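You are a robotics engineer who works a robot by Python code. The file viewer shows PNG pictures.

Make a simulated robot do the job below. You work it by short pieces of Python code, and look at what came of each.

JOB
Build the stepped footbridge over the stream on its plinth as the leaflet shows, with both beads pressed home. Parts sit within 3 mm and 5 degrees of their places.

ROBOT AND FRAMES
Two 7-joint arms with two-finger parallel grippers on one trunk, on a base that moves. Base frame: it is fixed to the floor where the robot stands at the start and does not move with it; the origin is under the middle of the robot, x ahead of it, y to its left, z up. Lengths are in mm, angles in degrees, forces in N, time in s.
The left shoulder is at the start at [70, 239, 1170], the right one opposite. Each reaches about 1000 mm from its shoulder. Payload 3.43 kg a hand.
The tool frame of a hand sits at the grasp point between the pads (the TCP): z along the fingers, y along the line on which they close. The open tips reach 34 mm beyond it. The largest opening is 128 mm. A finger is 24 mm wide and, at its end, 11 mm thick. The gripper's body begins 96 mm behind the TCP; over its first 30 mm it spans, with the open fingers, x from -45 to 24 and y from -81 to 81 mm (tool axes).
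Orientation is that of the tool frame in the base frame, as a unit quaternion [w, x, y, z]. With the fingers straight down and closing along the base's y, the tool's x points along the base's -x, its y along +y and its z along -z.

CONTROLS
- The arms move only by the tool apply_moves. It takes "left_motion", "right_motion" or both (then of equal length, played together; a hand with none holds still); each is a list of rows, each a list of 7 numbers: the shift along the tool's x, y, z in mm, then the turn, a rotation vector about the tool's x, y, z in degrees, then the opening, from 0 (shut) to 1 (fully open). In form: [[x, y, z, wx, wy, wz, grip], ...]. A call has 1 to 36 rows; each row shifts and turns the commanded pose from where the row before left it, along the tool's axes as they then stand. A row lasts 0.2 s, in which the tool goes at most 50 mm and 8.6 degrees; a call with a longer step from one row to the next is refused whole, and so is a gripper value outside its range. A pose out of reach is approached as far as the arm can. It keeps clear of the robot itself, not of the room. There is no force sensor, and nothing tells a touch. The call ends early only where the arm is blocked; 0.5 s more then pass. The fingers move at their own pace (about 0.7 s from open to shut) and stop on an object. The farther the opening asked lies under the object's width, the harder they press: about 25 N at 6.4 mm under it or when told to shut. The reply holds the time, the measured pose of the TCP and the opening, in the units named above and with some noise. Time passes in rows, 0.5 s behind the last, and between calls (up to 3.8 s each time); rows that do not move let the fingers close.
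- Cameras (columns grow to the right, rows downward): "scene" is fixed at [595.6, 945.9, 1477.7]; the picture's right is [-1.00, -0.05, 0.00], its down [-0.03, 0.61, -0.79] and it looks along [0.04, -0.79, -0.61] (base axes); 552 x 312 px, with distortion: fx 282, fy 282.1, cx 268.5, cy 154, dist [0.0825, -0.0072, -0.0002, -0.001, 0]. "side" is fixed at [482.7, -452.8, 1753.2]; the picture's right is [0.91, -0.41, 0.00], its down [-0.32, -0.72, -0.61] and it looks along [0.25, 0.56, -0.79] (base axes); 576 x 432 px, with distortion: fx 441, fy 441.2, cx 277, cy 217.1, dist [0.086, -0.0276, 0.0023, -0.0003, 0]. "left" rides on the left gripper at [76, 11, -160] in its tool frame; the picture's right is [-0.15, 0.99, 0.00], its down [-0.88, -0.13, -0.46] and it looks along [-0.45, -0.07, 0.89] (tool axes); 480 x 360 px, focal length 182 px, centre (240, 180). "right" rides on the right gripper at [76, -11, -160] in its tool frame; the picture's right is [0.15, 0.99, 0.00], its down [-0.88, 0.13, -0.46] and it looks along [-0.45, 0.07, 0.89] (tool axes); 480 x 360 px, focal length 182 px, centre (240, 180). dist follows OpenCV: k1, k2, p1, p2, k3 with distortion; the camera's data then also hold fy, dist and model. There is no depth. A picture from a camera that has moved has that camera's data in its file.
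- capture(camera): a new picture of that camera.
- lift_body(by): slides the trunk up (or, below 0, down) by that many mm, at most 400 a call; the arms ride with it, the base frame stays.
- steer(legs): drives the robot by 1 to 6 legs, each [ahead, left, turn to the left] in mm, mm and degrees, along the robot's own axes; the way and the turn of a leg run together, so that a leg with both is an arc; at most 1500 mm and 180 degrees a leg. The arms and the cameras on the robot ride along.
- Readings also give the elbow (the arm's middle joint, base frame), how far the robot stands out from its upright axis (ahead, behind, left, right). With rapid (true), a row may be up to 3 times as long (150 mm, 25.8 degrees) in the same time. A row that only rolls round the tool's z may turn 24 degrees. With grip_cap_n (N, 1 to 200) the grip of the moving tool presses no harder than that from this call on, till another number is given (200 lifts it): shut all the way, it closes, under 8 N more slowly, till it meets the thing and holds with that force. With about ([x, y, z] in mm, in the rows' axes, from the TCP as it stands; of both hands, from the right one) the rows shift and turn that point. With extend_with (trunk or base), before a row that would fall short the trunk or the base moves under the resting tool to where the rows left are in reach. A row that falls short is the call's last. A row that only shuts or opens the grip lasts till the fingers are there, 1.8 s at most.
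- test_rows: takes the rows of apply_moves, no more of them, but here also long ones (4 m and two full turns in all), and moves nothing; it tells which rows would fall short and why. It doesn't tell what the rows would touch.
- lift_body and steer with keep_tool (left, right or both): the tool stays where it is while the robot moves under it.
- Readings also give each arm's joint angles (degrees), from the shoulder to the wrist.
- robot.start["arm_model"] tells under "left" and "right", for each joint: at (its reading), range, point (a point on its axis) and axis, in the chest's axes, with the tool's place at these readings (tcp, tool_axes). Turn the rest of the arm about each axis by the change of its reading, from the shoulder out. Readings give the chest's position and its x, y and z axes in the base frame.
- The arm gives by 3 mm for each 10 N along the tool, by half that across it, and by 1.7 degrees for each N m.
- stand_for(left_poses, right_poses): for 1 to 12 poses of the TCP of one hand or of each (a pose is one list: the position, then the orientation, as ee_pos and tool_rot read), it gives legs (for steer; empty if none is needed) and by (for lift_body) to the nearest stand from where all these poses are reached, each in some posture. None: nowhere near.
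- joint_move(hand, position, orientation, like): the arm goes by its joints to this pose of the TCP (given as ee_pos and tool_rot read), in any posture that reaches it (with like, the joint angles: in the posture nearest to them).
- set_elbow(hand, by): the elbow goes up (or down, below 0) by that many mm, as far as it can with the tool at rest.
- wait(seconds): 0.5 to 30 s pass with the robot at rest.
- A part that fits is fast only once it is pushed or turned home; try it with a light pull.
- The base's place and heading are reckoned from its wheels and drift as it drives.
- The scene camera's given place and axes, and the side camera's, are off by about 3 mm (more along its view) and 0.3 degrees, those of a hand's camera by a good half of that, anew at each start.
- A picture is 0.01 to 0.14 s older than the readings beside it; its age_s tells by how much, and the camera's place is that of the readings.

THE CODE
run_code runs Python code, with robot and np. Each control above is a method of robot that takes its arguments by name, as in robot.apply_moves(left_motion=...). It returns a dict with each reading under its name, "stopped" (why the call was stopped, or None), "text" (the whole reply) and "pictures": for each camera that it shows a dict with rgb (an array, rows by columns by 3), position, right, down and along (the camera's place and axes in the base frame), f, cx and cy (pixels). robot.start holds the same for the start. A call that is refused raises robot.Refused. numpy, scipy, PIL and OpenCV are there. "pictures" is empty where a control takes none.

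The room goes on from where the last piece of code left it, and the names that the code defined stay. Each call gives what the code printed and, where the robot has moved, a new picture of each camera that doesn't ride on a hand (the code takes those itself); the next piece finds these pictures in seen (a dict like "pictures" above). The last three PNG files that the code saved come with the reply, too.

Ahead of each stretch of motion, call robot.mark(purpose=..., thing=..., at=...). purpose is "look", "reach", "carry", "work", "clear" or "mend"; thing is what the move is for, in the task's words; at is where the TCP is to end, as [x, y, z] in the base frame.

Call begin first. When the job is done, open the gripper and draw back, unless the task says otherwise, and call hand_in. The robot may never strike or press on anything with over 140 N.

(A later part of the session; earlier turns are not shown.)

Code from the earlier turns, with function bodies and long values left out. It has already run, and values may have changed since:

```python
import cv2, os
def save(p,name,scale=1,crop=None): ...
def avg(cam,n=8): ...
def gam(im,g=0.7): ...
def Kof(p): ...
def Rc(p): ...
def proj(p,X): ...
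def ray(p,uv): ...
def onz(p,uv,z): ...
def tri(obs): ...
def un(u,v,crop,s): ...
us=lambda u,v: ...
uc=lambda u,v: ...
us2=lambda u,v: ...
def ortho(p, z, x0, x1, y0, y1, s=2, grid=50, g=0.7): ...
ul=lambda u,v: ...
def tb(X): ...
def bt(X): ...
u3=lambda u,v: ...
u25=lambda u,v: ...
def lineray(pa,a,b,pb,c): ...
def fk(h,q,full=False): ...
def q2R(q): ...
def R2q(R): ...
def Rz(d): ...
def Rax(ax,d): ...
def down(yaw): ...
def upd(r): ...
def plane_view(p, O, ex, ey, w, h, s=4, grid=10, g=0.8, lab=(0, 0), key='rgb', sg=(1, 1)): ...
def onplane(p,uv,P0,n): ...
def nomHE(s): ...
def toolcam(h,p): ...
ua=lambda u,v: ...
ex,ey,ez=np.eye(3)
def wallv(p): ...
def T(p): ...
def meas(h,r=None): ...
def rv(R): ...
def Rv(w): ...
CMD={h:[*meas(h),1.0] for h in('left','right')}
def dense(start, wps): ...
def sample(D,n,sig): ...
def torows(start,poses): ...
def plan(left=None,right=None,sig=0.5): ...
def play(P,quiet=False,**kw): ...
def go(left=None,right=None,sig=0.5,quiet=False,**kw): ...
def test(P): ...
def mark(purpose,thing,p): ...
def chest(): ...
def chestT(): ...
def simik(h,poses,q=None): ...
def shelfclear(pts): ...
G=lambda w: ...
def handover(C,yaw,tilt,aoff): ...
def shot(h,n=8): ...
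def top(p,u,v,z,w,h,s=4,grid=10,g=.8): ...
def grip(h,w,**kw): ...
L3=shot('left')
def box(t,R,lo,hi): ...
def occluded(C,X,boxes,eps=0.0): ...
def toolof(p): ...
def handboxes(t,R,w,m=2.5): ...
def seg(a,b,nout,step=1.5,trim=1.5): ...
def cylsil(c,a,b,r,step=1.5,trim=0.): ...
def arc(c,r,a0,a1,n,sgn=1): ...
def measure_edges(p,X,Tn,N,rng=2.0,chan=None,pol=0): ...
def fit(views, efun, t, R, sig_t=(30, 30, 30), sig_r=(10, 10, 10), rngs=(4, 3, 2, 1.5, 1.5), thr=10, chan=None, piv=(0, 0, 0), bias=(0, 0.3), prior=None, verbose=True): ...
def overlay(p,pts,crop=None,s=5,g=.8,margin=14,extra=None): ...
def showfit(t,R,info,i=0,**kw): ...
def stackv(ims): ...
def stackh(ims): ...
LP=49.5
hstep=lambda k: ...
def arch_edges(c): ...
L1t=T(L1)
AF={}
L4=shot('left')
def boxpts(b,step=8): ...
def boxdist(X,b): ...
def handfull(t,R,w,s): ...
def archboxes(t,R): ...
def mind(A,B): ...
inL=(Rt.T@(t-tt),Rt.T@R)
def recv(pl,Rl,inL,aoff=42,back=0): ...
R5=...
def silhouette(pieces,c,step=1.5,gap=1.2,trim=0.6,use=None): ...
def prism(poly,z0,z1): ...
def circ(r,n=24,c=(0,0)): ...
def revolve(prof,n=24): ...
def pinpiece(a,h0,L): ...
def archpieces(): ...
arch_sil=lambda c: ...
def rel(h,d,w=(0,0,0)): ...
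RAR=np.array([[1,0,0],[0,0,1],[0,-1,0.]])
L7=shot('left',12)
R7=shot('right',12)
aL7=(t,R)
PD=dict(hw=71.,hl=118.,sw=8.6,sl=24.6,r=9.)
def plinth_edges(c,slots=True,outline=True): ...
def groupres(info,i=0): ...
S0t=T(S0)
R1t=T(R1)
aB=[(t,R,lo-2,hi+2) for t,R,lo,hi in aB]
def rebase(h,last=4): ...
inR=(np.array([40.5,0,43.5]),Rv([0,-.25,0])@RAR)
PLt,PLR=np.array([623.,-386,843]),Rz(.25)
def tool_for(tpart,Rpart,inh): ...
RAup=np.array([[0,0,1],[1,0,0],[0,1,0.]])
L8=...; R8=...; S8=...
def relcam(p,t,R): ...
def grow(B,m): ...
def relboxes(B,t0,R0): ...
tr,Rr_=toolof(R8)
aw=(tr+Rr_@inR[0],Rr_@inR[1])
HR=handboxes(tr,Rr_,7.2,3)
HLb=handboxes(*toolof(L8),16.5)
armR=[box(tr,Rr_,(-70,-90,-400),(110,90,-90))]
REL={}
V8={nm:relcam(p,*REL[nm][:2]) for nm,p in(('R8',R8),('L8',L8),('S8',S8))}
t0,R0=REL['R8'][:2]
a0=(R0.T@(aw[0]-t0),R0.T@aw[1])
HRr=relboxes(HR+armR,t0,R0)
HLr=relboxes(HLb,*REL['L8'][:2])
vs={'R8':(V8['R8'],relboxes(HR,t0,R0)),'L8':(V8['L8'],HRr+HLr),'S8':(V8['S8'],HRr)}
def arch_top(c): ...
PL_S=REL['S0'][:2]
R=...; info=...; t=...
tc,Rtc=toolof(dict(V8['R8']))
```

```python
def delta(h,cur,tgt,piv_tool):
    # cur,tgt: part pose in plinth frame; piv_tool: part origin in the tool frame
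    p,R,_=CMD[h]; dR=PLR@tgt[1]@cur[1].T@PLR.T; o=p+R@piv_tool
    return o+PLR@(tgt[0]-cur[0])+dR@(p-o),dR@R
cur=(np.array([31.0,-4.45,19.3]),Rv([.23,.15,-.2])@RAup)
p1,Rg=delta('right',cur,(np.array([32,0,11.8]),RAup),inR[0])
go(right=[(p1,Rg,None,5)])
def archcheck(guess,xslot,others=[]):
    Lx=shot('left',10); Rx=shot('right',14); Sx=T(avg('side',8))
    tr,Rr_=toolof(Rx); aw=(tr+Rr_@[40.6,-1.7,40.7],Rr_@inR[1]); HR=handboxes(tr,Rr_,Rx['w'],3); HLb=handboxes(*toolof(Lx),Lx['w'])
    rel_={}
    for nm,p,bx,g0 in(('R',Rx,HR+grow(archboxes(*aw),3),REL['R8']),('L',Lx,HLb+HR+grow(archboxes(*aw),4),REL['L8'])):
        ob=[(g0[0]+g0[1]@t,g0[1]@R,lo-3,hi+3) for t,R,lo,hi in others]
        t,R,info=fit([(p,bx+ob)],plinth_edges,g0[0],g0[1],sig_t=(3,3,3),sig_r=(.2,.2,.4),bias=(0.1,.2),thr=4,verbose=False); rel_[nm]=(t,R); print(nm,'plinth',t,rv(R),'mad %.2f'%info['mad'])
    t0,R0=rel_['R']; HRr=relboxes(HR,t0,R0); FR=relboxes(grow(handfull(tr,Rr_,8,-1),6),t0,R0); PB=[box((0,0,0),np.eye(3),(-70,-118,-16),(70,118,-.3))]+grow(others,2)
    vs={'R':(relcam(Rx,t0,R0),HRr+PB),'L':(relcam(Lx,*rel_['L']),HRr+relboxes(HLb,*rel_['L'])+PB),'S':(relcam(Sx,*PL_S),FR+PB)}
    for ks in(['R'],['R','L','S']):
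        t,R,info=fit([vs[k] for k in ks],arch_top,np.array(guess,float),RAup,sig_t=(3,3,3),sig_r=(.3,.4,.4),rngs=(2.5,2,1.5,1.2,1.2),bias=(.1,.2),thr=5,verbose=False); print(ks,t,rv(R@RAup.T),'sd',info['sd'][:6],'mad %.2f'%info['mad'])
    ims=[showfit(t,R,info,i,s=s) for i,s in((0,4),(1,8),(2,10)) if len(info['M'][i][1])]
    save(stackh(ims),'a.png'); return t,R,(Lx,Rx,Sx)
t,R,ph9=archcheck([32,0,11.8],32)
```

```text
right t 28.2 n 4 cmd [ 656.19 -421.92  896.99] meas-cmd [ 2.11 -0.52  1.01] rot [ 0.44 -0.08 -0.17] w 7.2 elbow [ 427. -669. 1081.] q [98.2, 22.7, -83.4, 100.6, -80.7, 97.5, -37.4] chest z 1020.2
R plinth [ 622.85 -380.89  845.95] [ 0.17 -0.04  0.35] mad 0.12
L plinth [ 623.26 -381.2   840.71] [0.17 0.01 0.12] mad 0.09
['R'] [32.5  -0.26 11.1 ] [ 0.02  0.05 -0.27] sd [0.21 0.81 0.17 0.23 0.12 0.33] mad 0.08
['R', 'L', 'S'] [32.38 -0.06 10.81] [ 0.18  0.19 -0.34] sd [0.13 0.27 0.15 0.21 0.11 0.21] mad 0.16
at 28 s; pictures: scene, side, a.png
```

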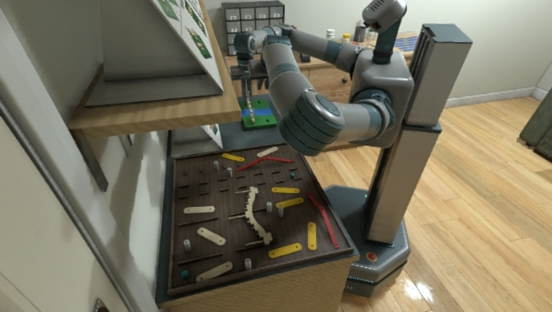

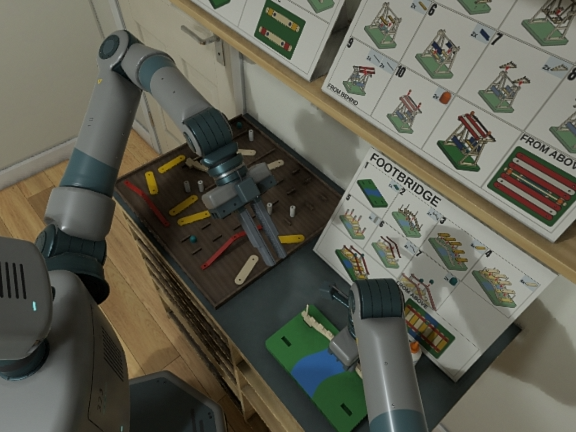

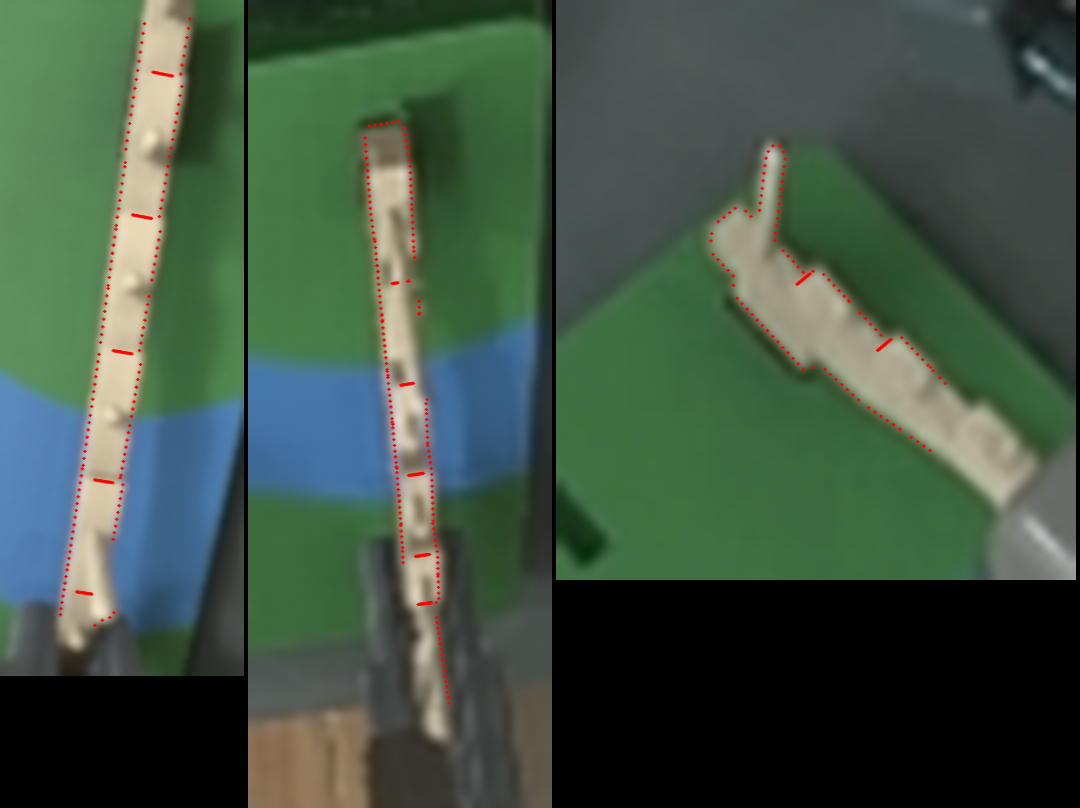

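```python
cur=(np.array([32.45,-0.15,11.0]),Rv([.1,.1,-.3])@RAup)
p0,Rg=delta('right',cur,(np.array([32,0,10.3]),RAup),inR[0])
p1,_=delta('right',cur,(np.array([32,0,4.]),RAup),inR[0])
go(right=[(p0,Rg,None,1),(p1,None,None,2.5)],sig=.3)
t,R,ph9=archcheck([32,0,5],32)
```

```text
right t 29.2 n 5 cmd [ 655.87 -421.7   890.06] meas-cmd [0.11 0.97 4.84] rot [ 0.26 -0.18 -0.06] w 7.2 elbow [ 428. -669. 1083.] q [98.1, 22.7, -83.5, 101.0, -81.3, 97.3, -37.5] chest z 1019.2
R plinth [ 622.77 -381.23  844.55] [ 0.16 -0.06  0.25] mad 0.10
L plinth [ 624.17 -382.18  839.48] [0.17 0.01 0.12] mad 0.08
['R'] [31.68  0.84  8.78] [0.14 0.08 0.21] sd [0.2  0.8  0.18 0.26 0.12 0.33] mad 0.10
['R', 'L', 'S'] [31.51  0.83  9.34] [0.02 0.23 0.16] sd [0.14 0.29 0.15 0.22 0.11 0.22] mad 0.17
at 29 s; pictures: scene, side, a.png
```

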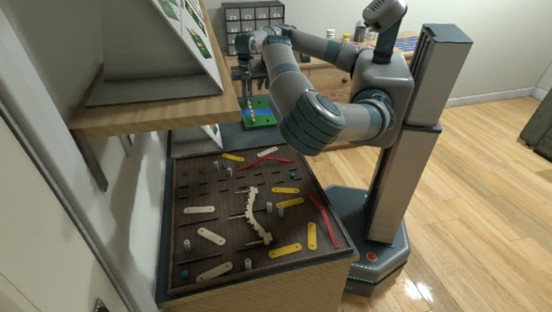

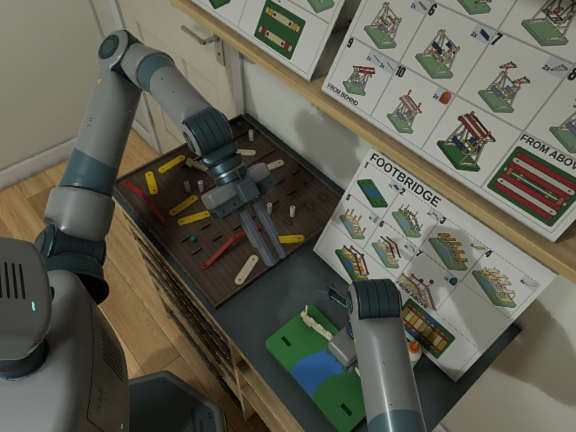

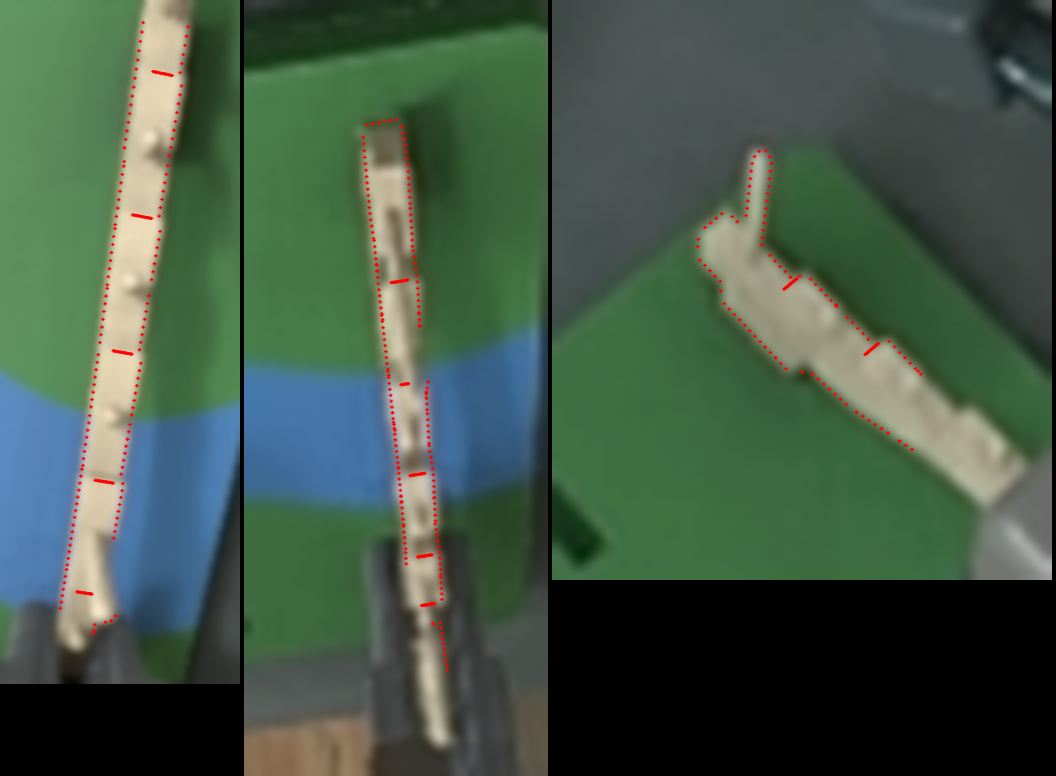

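```python
def nudge(h,d,w=(0,0,0),piv=None,sp=1.5,**kw):
    p,R,_=CMD[h]; dR=Rv(np.asarray(w,float)); o=p+R@(np.zeros(3) if piv is None else piv)
    return o+np.asarray(d,float)+dR@(p-o),dR@R,None,sp
go(right=[nudge('right',(0.1,-.2,3.2)),nudge('right',(.35,-.9,3.2),sp=.5)],sig=.3)
t,R,ph9=archcheck([32,0,8],32)
```

```text
right t 30.3 n 5 cmd [ 656.22 -422.6   893.26] meas-cmd [-0.1   1.62  1.74] rot [ 0.26 -0.18 -0.06] w 7.2 elbow [ 428. -669. 1083.] q [98.2, 22.7, -83.5, 101.0, -81.2, 97.4, -37.5] chest z 1018.9
R plinth [ 622.74 -381.23  844.53] [ 0.15 -0.06  0.25] mad 0.09
L plinth [ 622.88 -381.47  840.68] [0.16 0.01 0.13] mad 0.08
['R'] [31.8   0.5   9.05] [0.03 0.09 0.24] sd [0.2  0.8  0.18 0.25 0.12 0.33] mad 0.10
['R', 'L', 'S'] [31.61  0.41  9.9 ] [-0.25  0.19  0.18] sd [0.15 0.31 0.15 0.23 0.11 0.23] mad 0.17
at 30 s; pictures: scene, side, a.png
```

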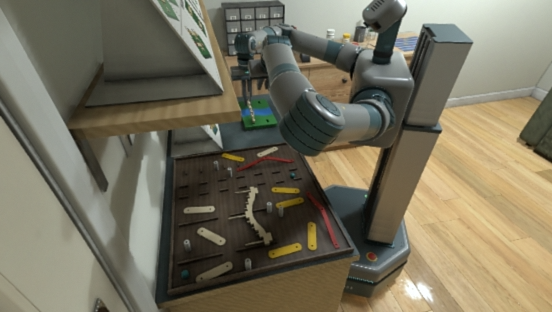

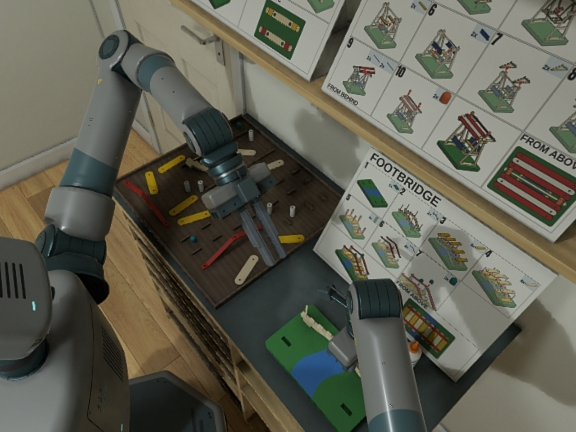

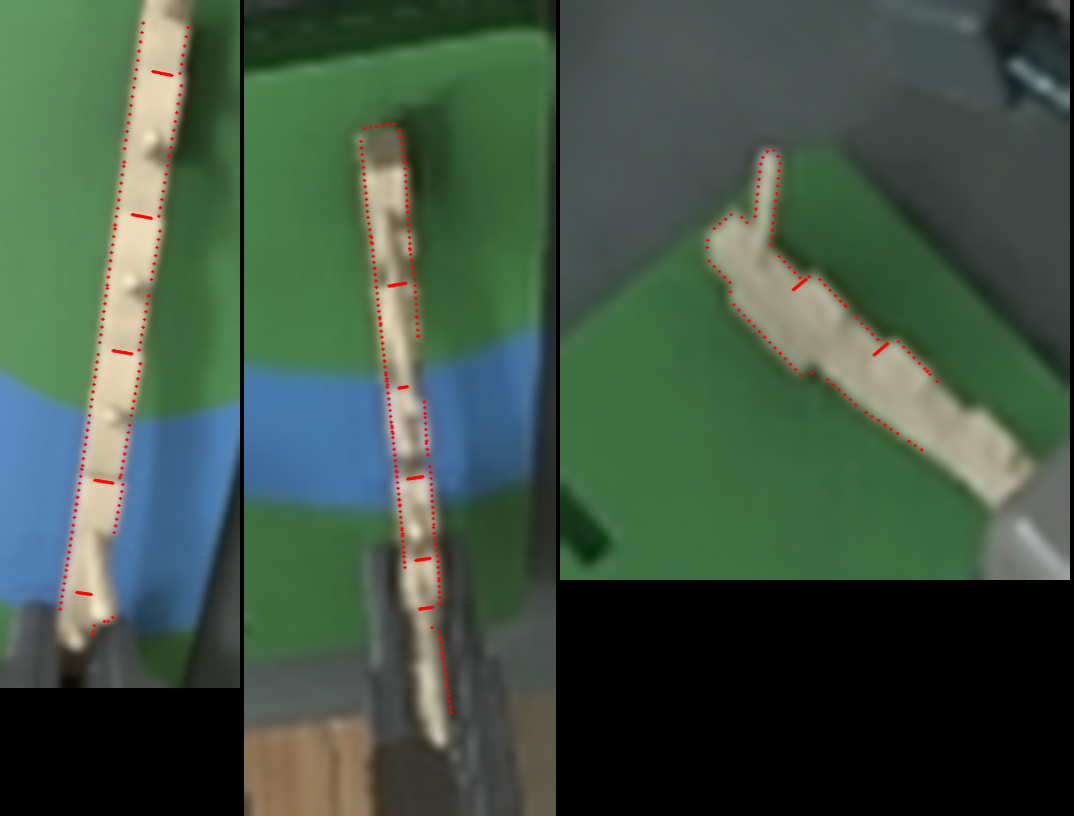

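```python
def face(p,t,R,a,h,n=4,w=40,hh=24,s=14): return plane_view(p,t+R@[a,h,n],R[:,0],R[:,1],w,hh,s,2,.8,lab=(a,h))
tL4=toolof(L4); a4=(tL4[0]+tL4[1]@inL[0],tL4[1]@inL[1])
rows=[stackh([face(p,*tr_,a,-2) for a in(-90,90)]) for p,tr_ in((L3,AF['L3']),(L7,aL7),(L1t,AF['L2']))]
save(stackv(rows),'a.png')
VL7=relcam(L7,*REL['L7'][:2]); VL8=V8['L8']
rows=[stackh([plane_view(p,[x,y,0],-ey,ex,40,20,14,2,.7,lab=(y,x),sg=(-1,1)) for x,y in xy]) for p,xy in((VL7,((32,88),(-32,88))),(VL8,((32,88),(-32,88))),(V8['R8'],((-32,88),(-32,-88))))]
save(stackv(rows),'b.png')
```

```text
at 30 s; pictures: a.png, b.png
```

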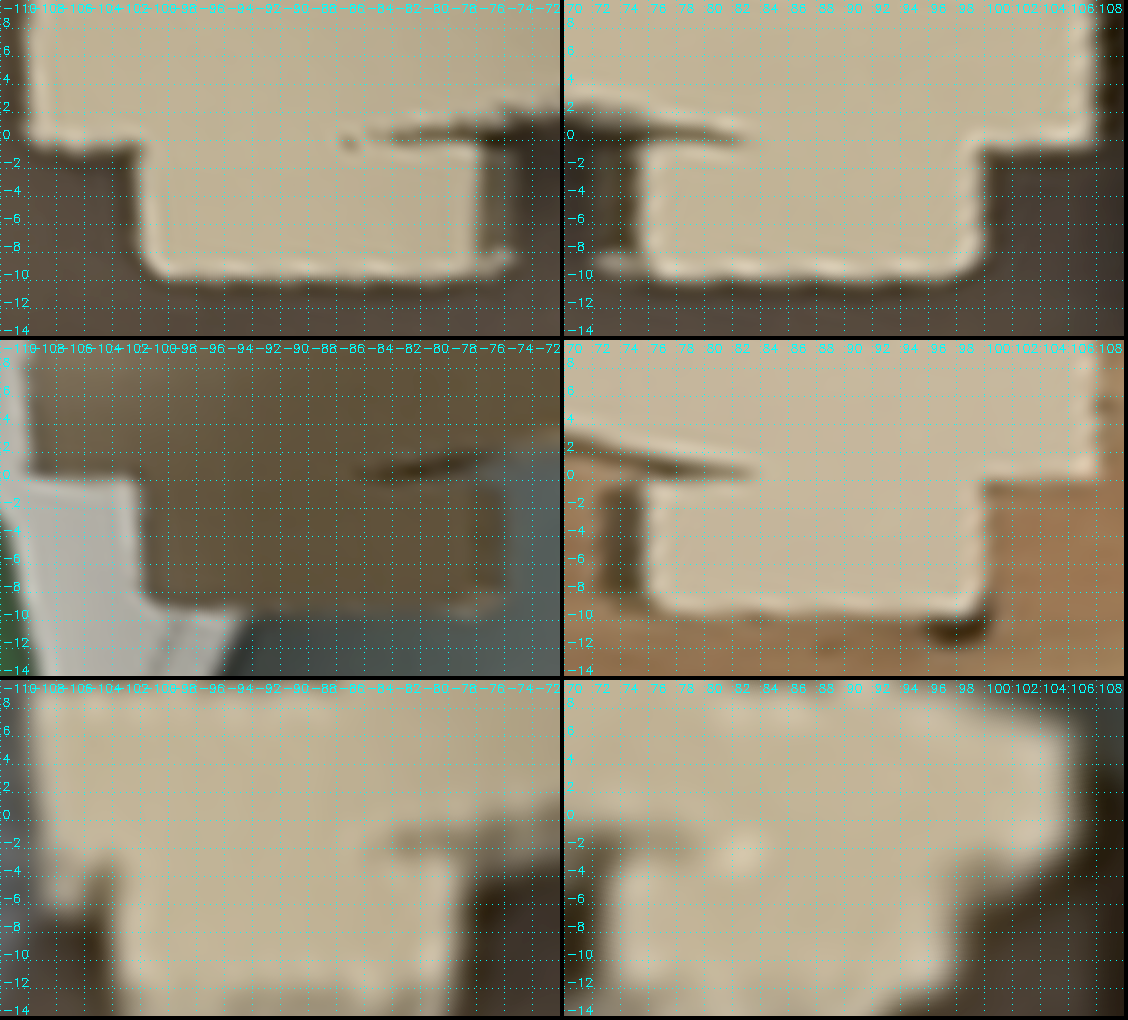

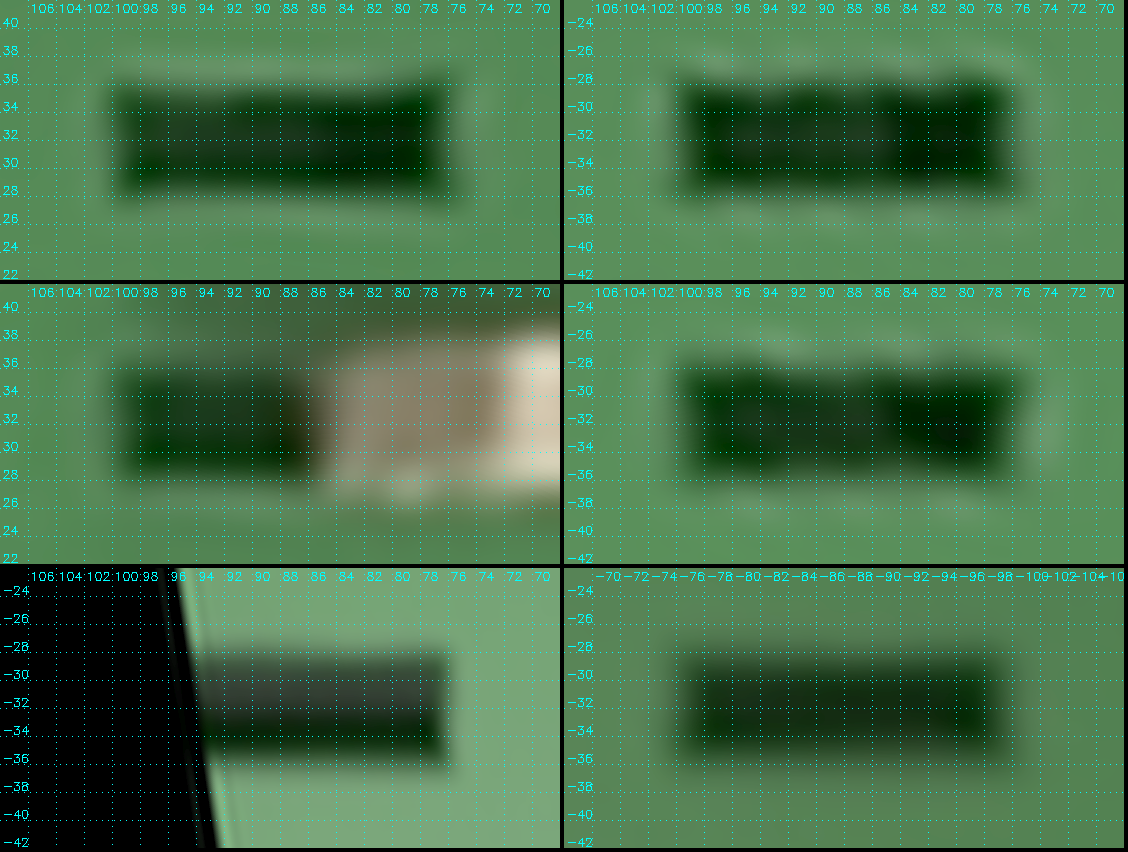

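```python
mark('work','arch',CMD['right'][0]-[0,0,8])
go(right=[nudge('right',(-1.1,-.5,-.3),sp=.6),nudge('right',(1.7,-.5,-.6),sp=.5),nudge('right',(.3,-.5,-1.5),sp=.8)],sig=.2)
t,R,ph9=archcheck([32,0,7.5],32)
```

```text
right t 32.7 n 11 cmd [ 656.52 -423.1   891.76] meas-cmd [-0.15  1.22  3.94] rot [-0.08 -0.3  -0.06] w 7.2 elbow [ 429. -666. 1081.] q [98.2, 22.5, -83.7, 100.8, -81.4, 97.5, -37.5] chest z 1019.0
R plinth [ 624.15 -381.19  846.6 ] [ 0.15 -0.05  0.18] mad 0.06
L plinth [ 622.95 -381.53  840.5 ] [0.17 0.   0.14] mad 0.07
['R'] [32.47 -0.38  7.94] [-0.02  0.07  0.09] sd [0.2  0.79 0.18 0.26 0.12 0.35] mad 0.10
['R', 'L', 'S'] [32.31 -0.42  8.73] [-0.26  0.15  0.05] sd [0.15 0.31 0.16 0.23 0.11 0.23] mad 0.19
at 33 s; pictures: scene, side, a.png
```

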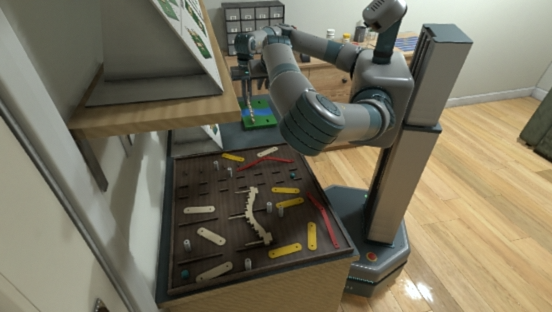

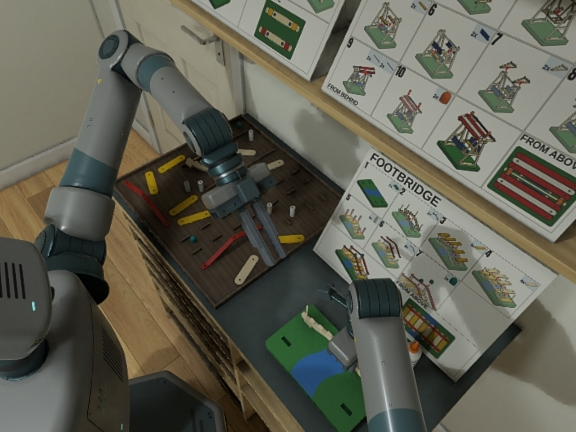

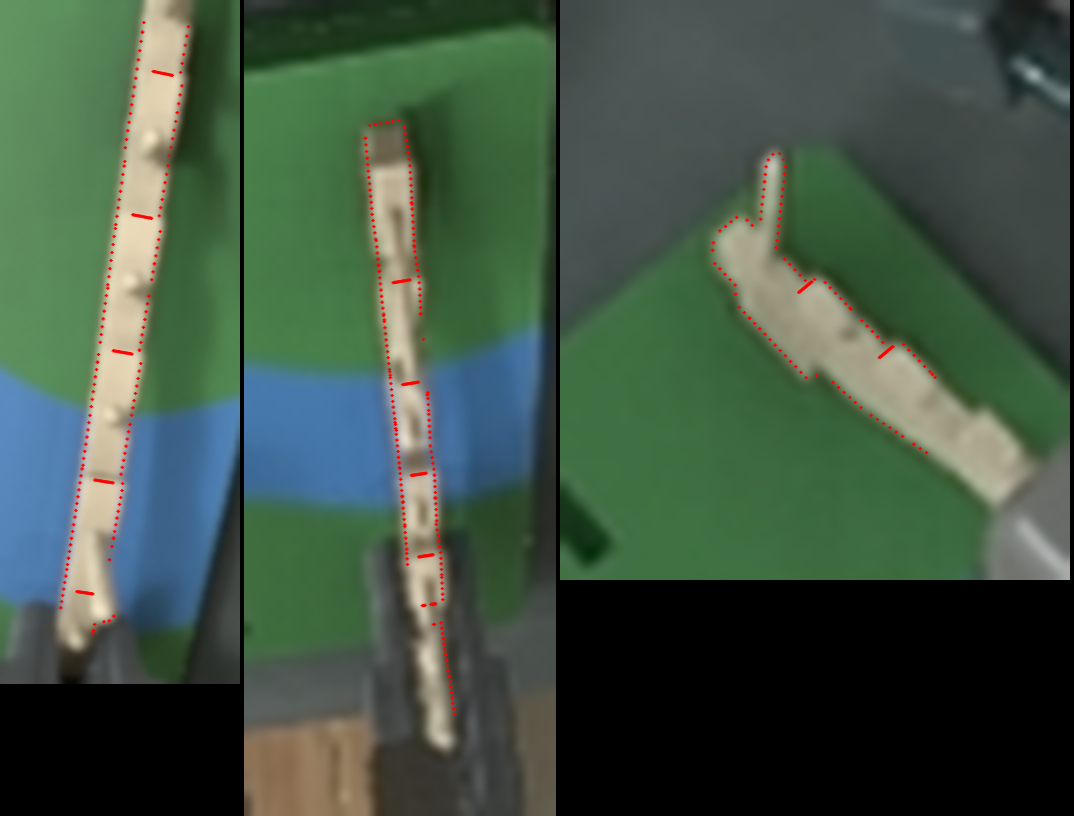

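```python
go(right=[nudge('right',(0,0.1,-4),sp=1.5)],sig=.3)
t,R,ph9=archcheck([32.2,-.3,6],32)
```

```text
right t 33.6 n 4 cmd [ 656.52 -423.    887.76] meas-cmd [-0.24  1.14  7.84] rot [-0.1  -0.46 -0.06] w 7.2 elbow [ 429. -666. 1081.] q [98.1, 22.6, -83.7, 100.9, -81.6, 97.4, -37.5] chest z 1019.2
R plinth [ 623.72 -381.25  846.31] [ 0.15 -0.04  0.26] mad 0.07
L plinth [ 623.79 -383.77  842.26] [0.15 0.01 0.11] mad 0.09
['R'] [32.25 -0.4   7.77] [0.04 0.03 0.02] sd [0.2  0.8  0.18 0.26 0.12 0.34] mad 0.09
['R', 'L', 'S'] [32.14 -0.39  8.44] [-0.11  0.07  0.01] sd [0.14 0.27 0.16 0.23 0.11 0.21] mad 0.15
at 34 s; pictures: scene, side, a.png
```

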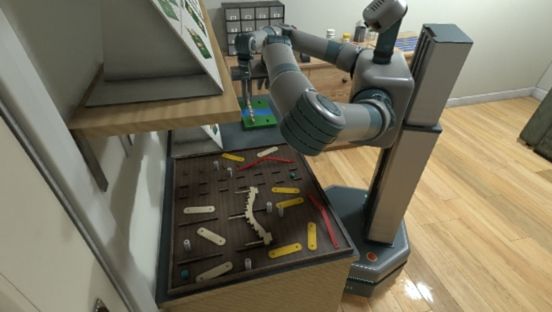

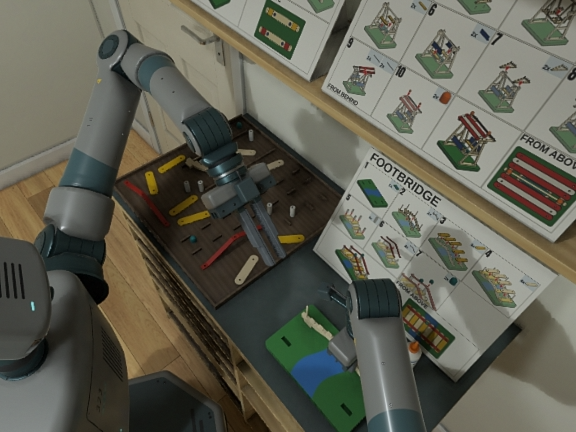

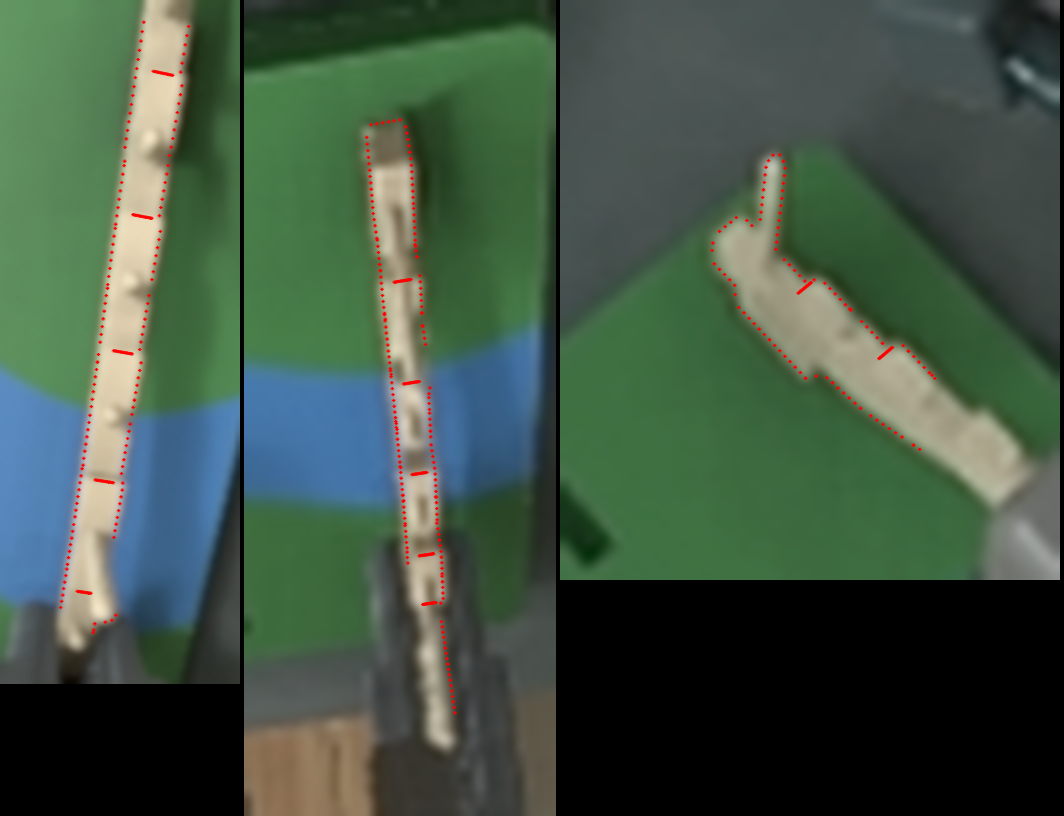

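```python
go(right=[nudge('right',(-.5,1.8,1),sp=.7)],sig=.3)
t,R,ph9=archcheck([32.1,0,6],32)
```

```text
right t 34.8 n 5 cmd [ 656.02 -421.2   888.76] meas-cmd [1.04 1.3  4.14] rot [-0.17 -0.37 -0.06] w 7.3 elbow [ 431. -667. 1083.] q [98.0, 22.5, -83.8, 101.2, -81.7, 97.3, -37.2] chest z 1018.9
R plinth [ 623.38 -381.12  846.45] [ 0.17 -0.05  0.11] mad 0.11
L plinth [ 623.84 -383.25  842.64] [0.16 0.01 0.12] mad 0.07
['R'] [32.52  1.22  1.01] [-0.31  0.08  0.25] sd [0.22 0.87 0.19 0.27 0.13 0.37] mad 0.10
['R', 'L', 'S'] [32.18  0.91  3.85] [-1.    0.15  0.15] sd [0.2  0.37 0.17 0.26 0.12 0.31] mad 0.25
at 35 s; pictures: scene, side, a.png
```

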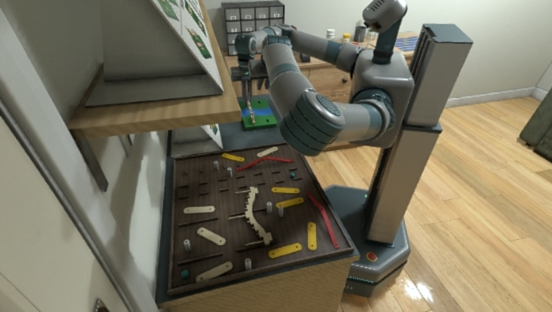

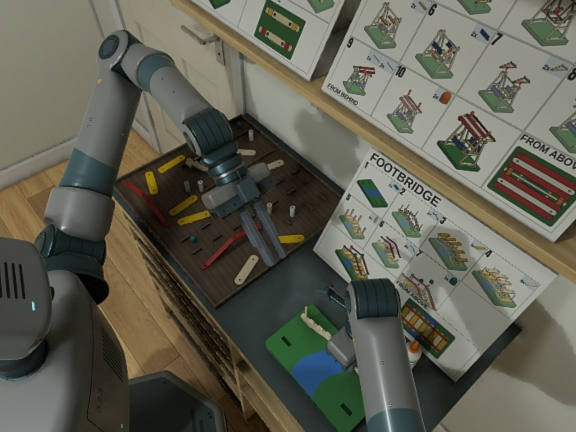

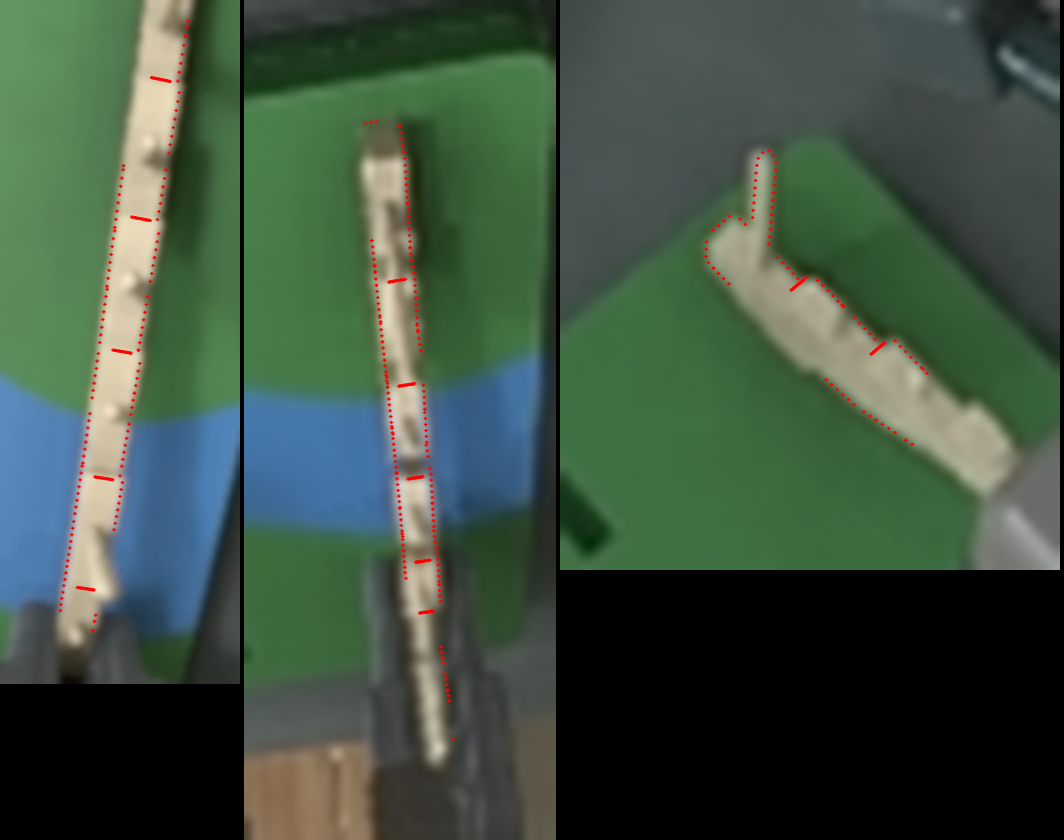

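```python
def archfit(ph,guess,pitch,others=[],xs=32):
    Lx,Rx,Sx=ph
    tr,Rr_=toolof(Rx); HR=handboxes(tr,Rr_,Rx['w'],3); HLb=handboxes(*toolof(Lx),Lx['w']); rel_={}
    ab=archboxes(np.array(guess,float),Rv([pitch,0,0])@RAup)
    for nm,p,bx,g0 in(('R',Rx,HR,REL['R8']),('L',Lx,HLb+HR,REL['L8'])):
        ob=[(g0[0]+g0[1]@t,g0[1]@R,lo-4,hi+4) for t,R,lo,hi in others+ab]
        t,R,info=fit([(p,bx+ob)],plinth_edges,g0[0],g0[1],sig_t=(2,2,2),sig_r=(.2,.2,.4),bias=(0.1,.2),thr=4,verbose=False); rel_[nm]=(t,R); print(nm,'plinth',t,rv(R),'mad %.2f'%info['mad'])
    t0,R0=rel_['R']; HRr=relboxes(HR,t0,R0); FR=relboxes(grow(handfull(tr,Rr_,8,-1),6),t0,R0); PB=[box((0,0,0),np.eye(3),(-70,-118,-16),(70,118,-.3))]+grow(others,2)
    vs={'R':(relcam(Rx,t0,R0),HRr+PB),'L':(relcam(Lx,*rel_['L']),HRr+relboxes(HLb,*rel_['L'])+PB),'S':(relcam(Sx,*PL_S),FR+PB)}
    for ks in(['R'],['L'],['R','L','S']):
        t,R,info=fit([vs[k] for k in ks],arch_top,np.array(guess,float),Rv([pitch,0,0])@RAup,sig_t=(3,3,3),sig_r=(.3,.4,2.5),rngs=(2.5,2,1.5,1.2,1.2),bias=(.1,.2),thr=5,verbose=False); print(ks,t,rv(R@RAup.T),'tabs',t+R@[88,0,0],t+R@[-88,0,0],'mad %.2f'%info['mad'])
    save(stackh([showfit(t,R,info,i,s=s) for i,s in((0,4),(1,8),(2,10)) if len(info['M'][i][1])]),'a.png'); return t,R
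t,R=archfit(ph9,[32.1,0,4],-2.5)
```

```text
R plinth [ 623.37 -381.12  846.4 ] [ 0.17 -0.05  0.1 ] mad 0.11
L plinth [ 623.84 -383.2   842.65] [0.16 0.02 0.12] mad 0.07
['R'] [32.29  0.09  5.14] [-2.58  0.04  0.11] tabs [32.12 88.    1.18] [ 32.46 -87.82   9.1 ] mad 0.09
['L'] [31.75  0.26  4.6 ] [-1.97 -0.08 -0.05] tabs [31.83 88.2   1.58] [ 31.66 -87.69   7.62] mad 0.15
['R', 'L', 'S'] [32.14  0.06  5.56] [-2.82  0.1   0.08] tabs [32.01 87.95  1.23] [ 32.28 -87.83   9.9 ] mad 0.18
at 35 s; pictures: a.png
```

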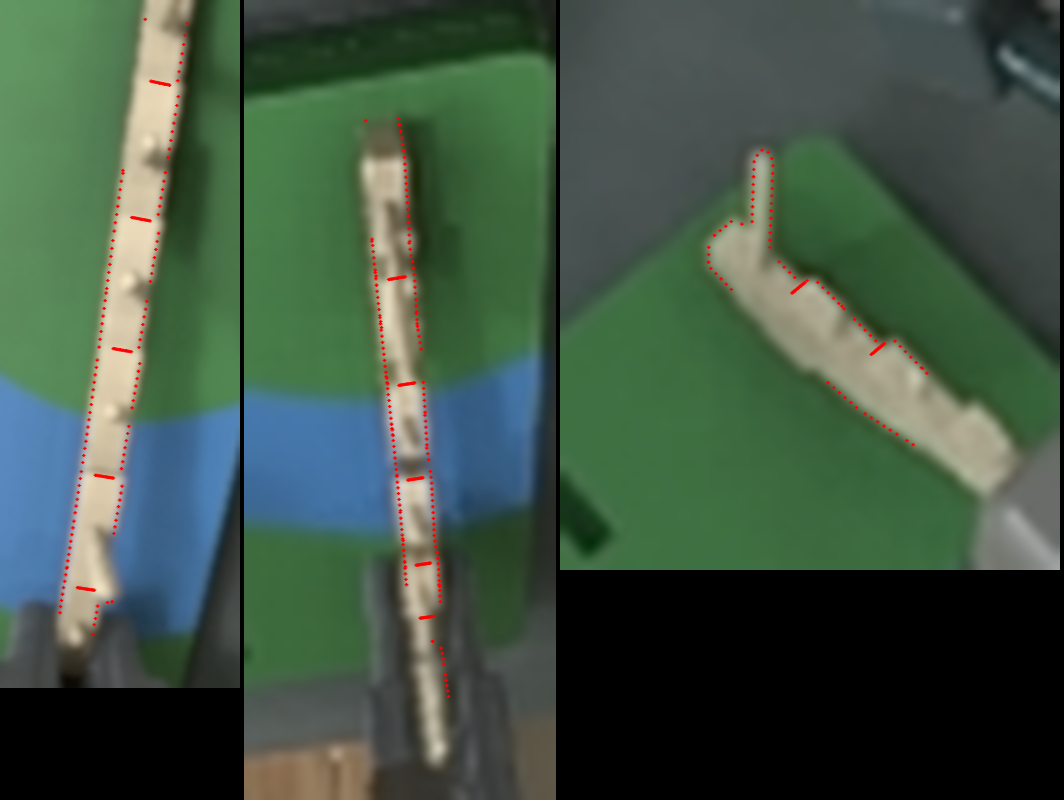

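```python
def three(): return (shot('left',10),shot('right',14),T(avg('side',8)))
go(right=[nudge('right',(-.2,-.3,1.3),sp=1.3),nudge('right',(-1.4,-.3,1.3),sp=.4)],sig=.2)
ph9=three(); t,R=archfit(ph9,[32.1,0,4.5],-2.2)
```

```text
right t 36.0 n 5 cmd [ 654.62 -421.5   890.06] meas-cmd [2.12 1.59 2.84] rot [-0.03 -0.55  0.04] w 7.1 elbow [ 425. -667. 1082.] q [98.0, 22.6, -83.7, 101.4, -81.7, 97.2, -37.1] chest z 1020.9
R plinth [ 624.29 -381.43  845.02] [ 0.15 -0.05  0.2 ] mad 0.09
L plinth [ 624.47 -382.65  841.56] [0.14 0.02 0.19] mad 0.08
['R'] [31.92  0.11  4.95] [-2.58 -0.02 -0.01] tabs [31.93 88.03  0.99] [ 31.9  -87.8    8.92] mad 0.09
['L'] [31.58 -0.26  4.41] [-2.19 -0.11 -0.1 ] tabs [31.74 87.68  1.05] [ 31.43 -88.2    7.77] mad 0.13
['R', 'L', 'S'] [31.78  0.14  5.35] [-2.71  0.04 -0.05] tabs [31.85 88.05  1.18] [ 31.7  -87.76   9.51] mad 0.16
at 36 s; pictures: scene, side, a.png
```

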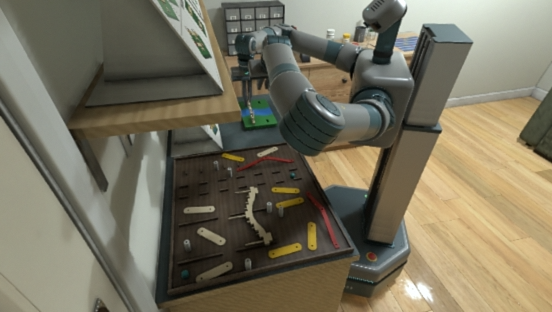

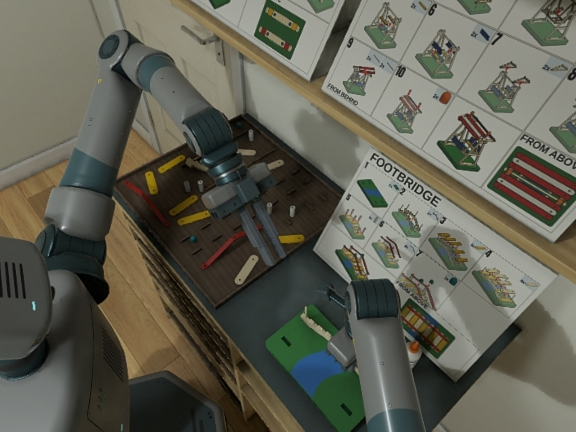

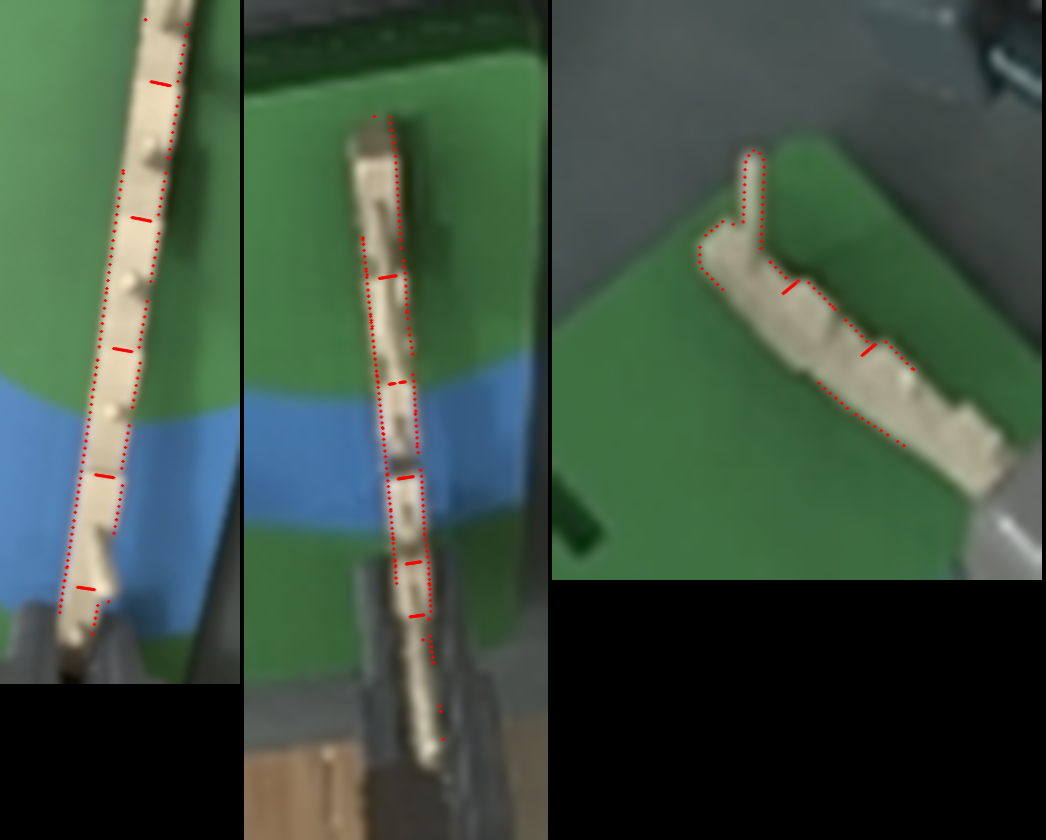

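```python
go(right=[nudge('right',(.5,1.9,0),sp=.7),nudge('right',(1.0,1.9,-2),sp=1)],sig=.2)
ph9=three(); t,R=archfit(ph9,[32.,0,3],-1.5)
```

```text
right t 37.3 n 6 cmd [ 655.62 -419.6   888.06] meas-cmd [ 1.76 -0.29  4.34] rot [-0.03 -0.55  0.04] w 7.1 elbow [ 425. -667. 1082.] q [98.0, 22.5, -83.7, 101.4, -81.8, 97.2, -37.0] chest z 1020.1
R plinth [ 624.43 -381.36  844.88] [ 0.14 -0.05  0.24] mad 0.06
L plinth [ 624.46 -382.73  841.51] [0.14 0.01 0.19] mad 0.06
['R'] [31.63  0.45  4.17] [-2.17 -0.02 -0.07] tabs [31.74 88.39  0.83] [ 31.52 -87.48   7.51] mad 0.09
['L'] [31.34 -1.03  4.32] [-3.01 -0.06 -0.12] tabs [31.53 86.84 -0.31] [ 31.15 -88.91   8.94] mad 0.12
['R', 'L', 'S'] [31.52  0.24  5.08] [-2.76  0.   -0.09] tabs [31.66 88.14  0.85] [ 31.38 -87.66   9.32] mad 0.15
at 37 s; pictures: scene, side, a.png
```

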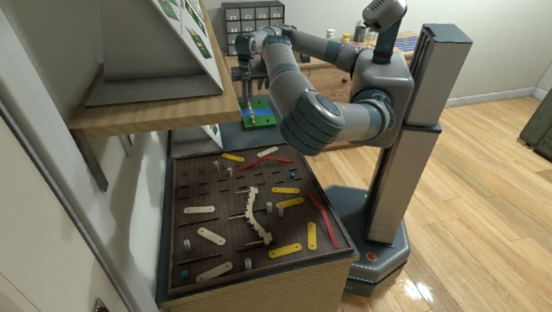

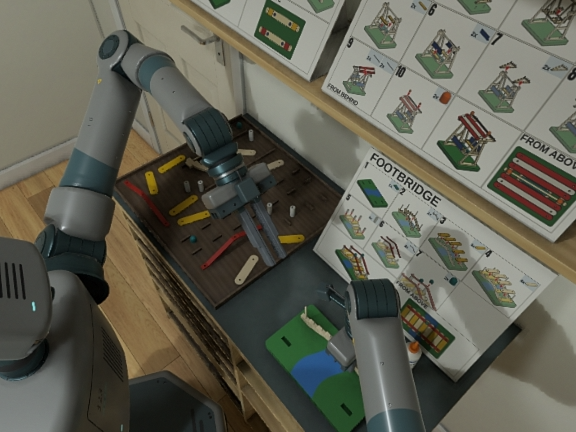

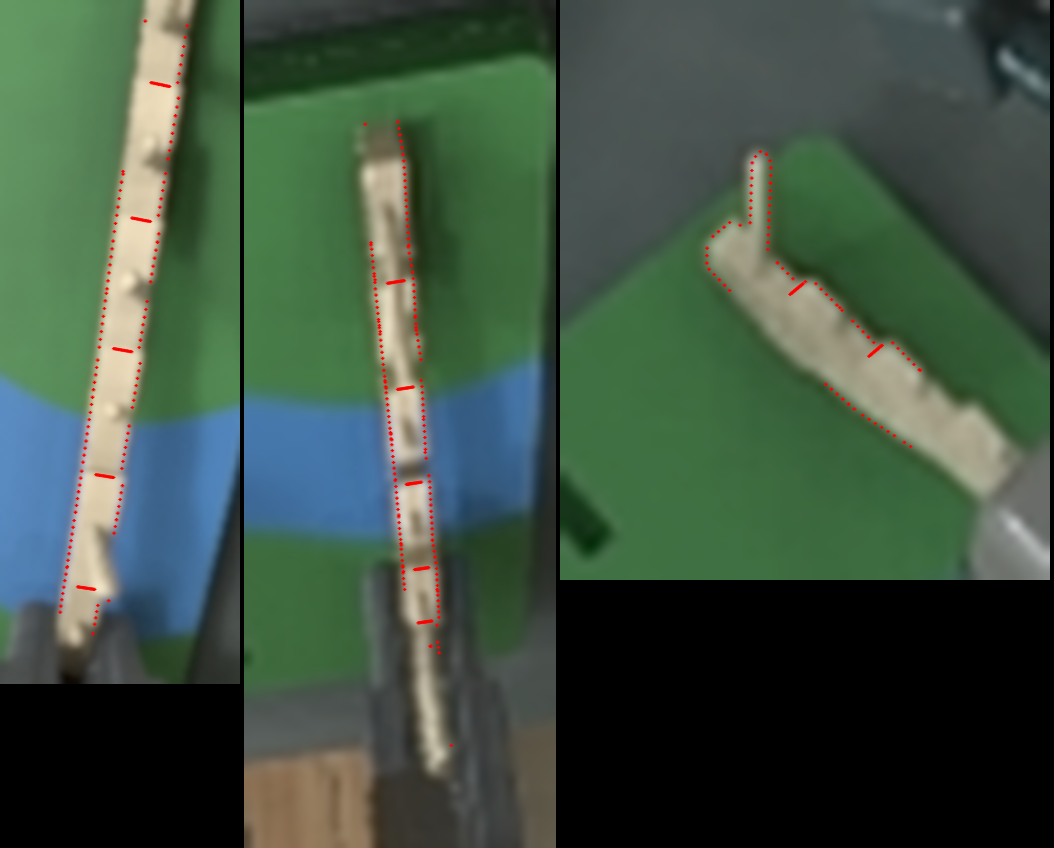

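```python
go(right=[nudge('right',(.4,-.4,1.0),sp=1.),nudge('right',(2.6,-.4,1.0),sp=.4)],sig=.2)
ph10=three(); t,R=archfit(ph10,[32.2,0,4],-2.2)
save(stackh([cv2.resize(gam(x[1]['rgb'],.7)[140:225,215:270],None,fx=10,fy=10,interpolation=cv2.INTER_LANCZOS4) for x in(ph9,ph10)]),'b.png')
```

```text
right t 39.0 n 8 cmd [ 658.22 -420.    889.06] meas-cmd [-1.23  0.23  3.44] rot [-0.13 -0.05 -0.22] w 7.1 elbow [ 429. -664. 1080.] q [98.0, 22.2, -83.7, 100.7, -81.5, 97.6, -37.4] chest z 1020.0
R plinth [ 623.5  -380.61  846.46] [ 0.17 -0.04  0.32] mad 0.09
L plinth [ 624.44 -382.76  841.52] [0.15 0.02 0.2 ] mad 0.07
['R'] [32.39  0.63  4.37] [-2.31  0.13  0.25] tabs [32.   88.55  0.83] [ 32.77 -87.3    7.92] mad 0.10
['L'] [32.06 -0.91  4.83] [-3.29 -0.1   0.11] tabs [31.89 86.94 -0.22] [ 32.23 -88.77   9.89] mad 0.16
['R', 'L', 'S'] [32.25  0.27  5.71] [-3.22  0.12  0.19] tabs [31.95 88.13  0.77] [ 32.54 -87.6   10.65] mad 0.18
at 39 s; pictures: scene, side, a.png, b.png
```

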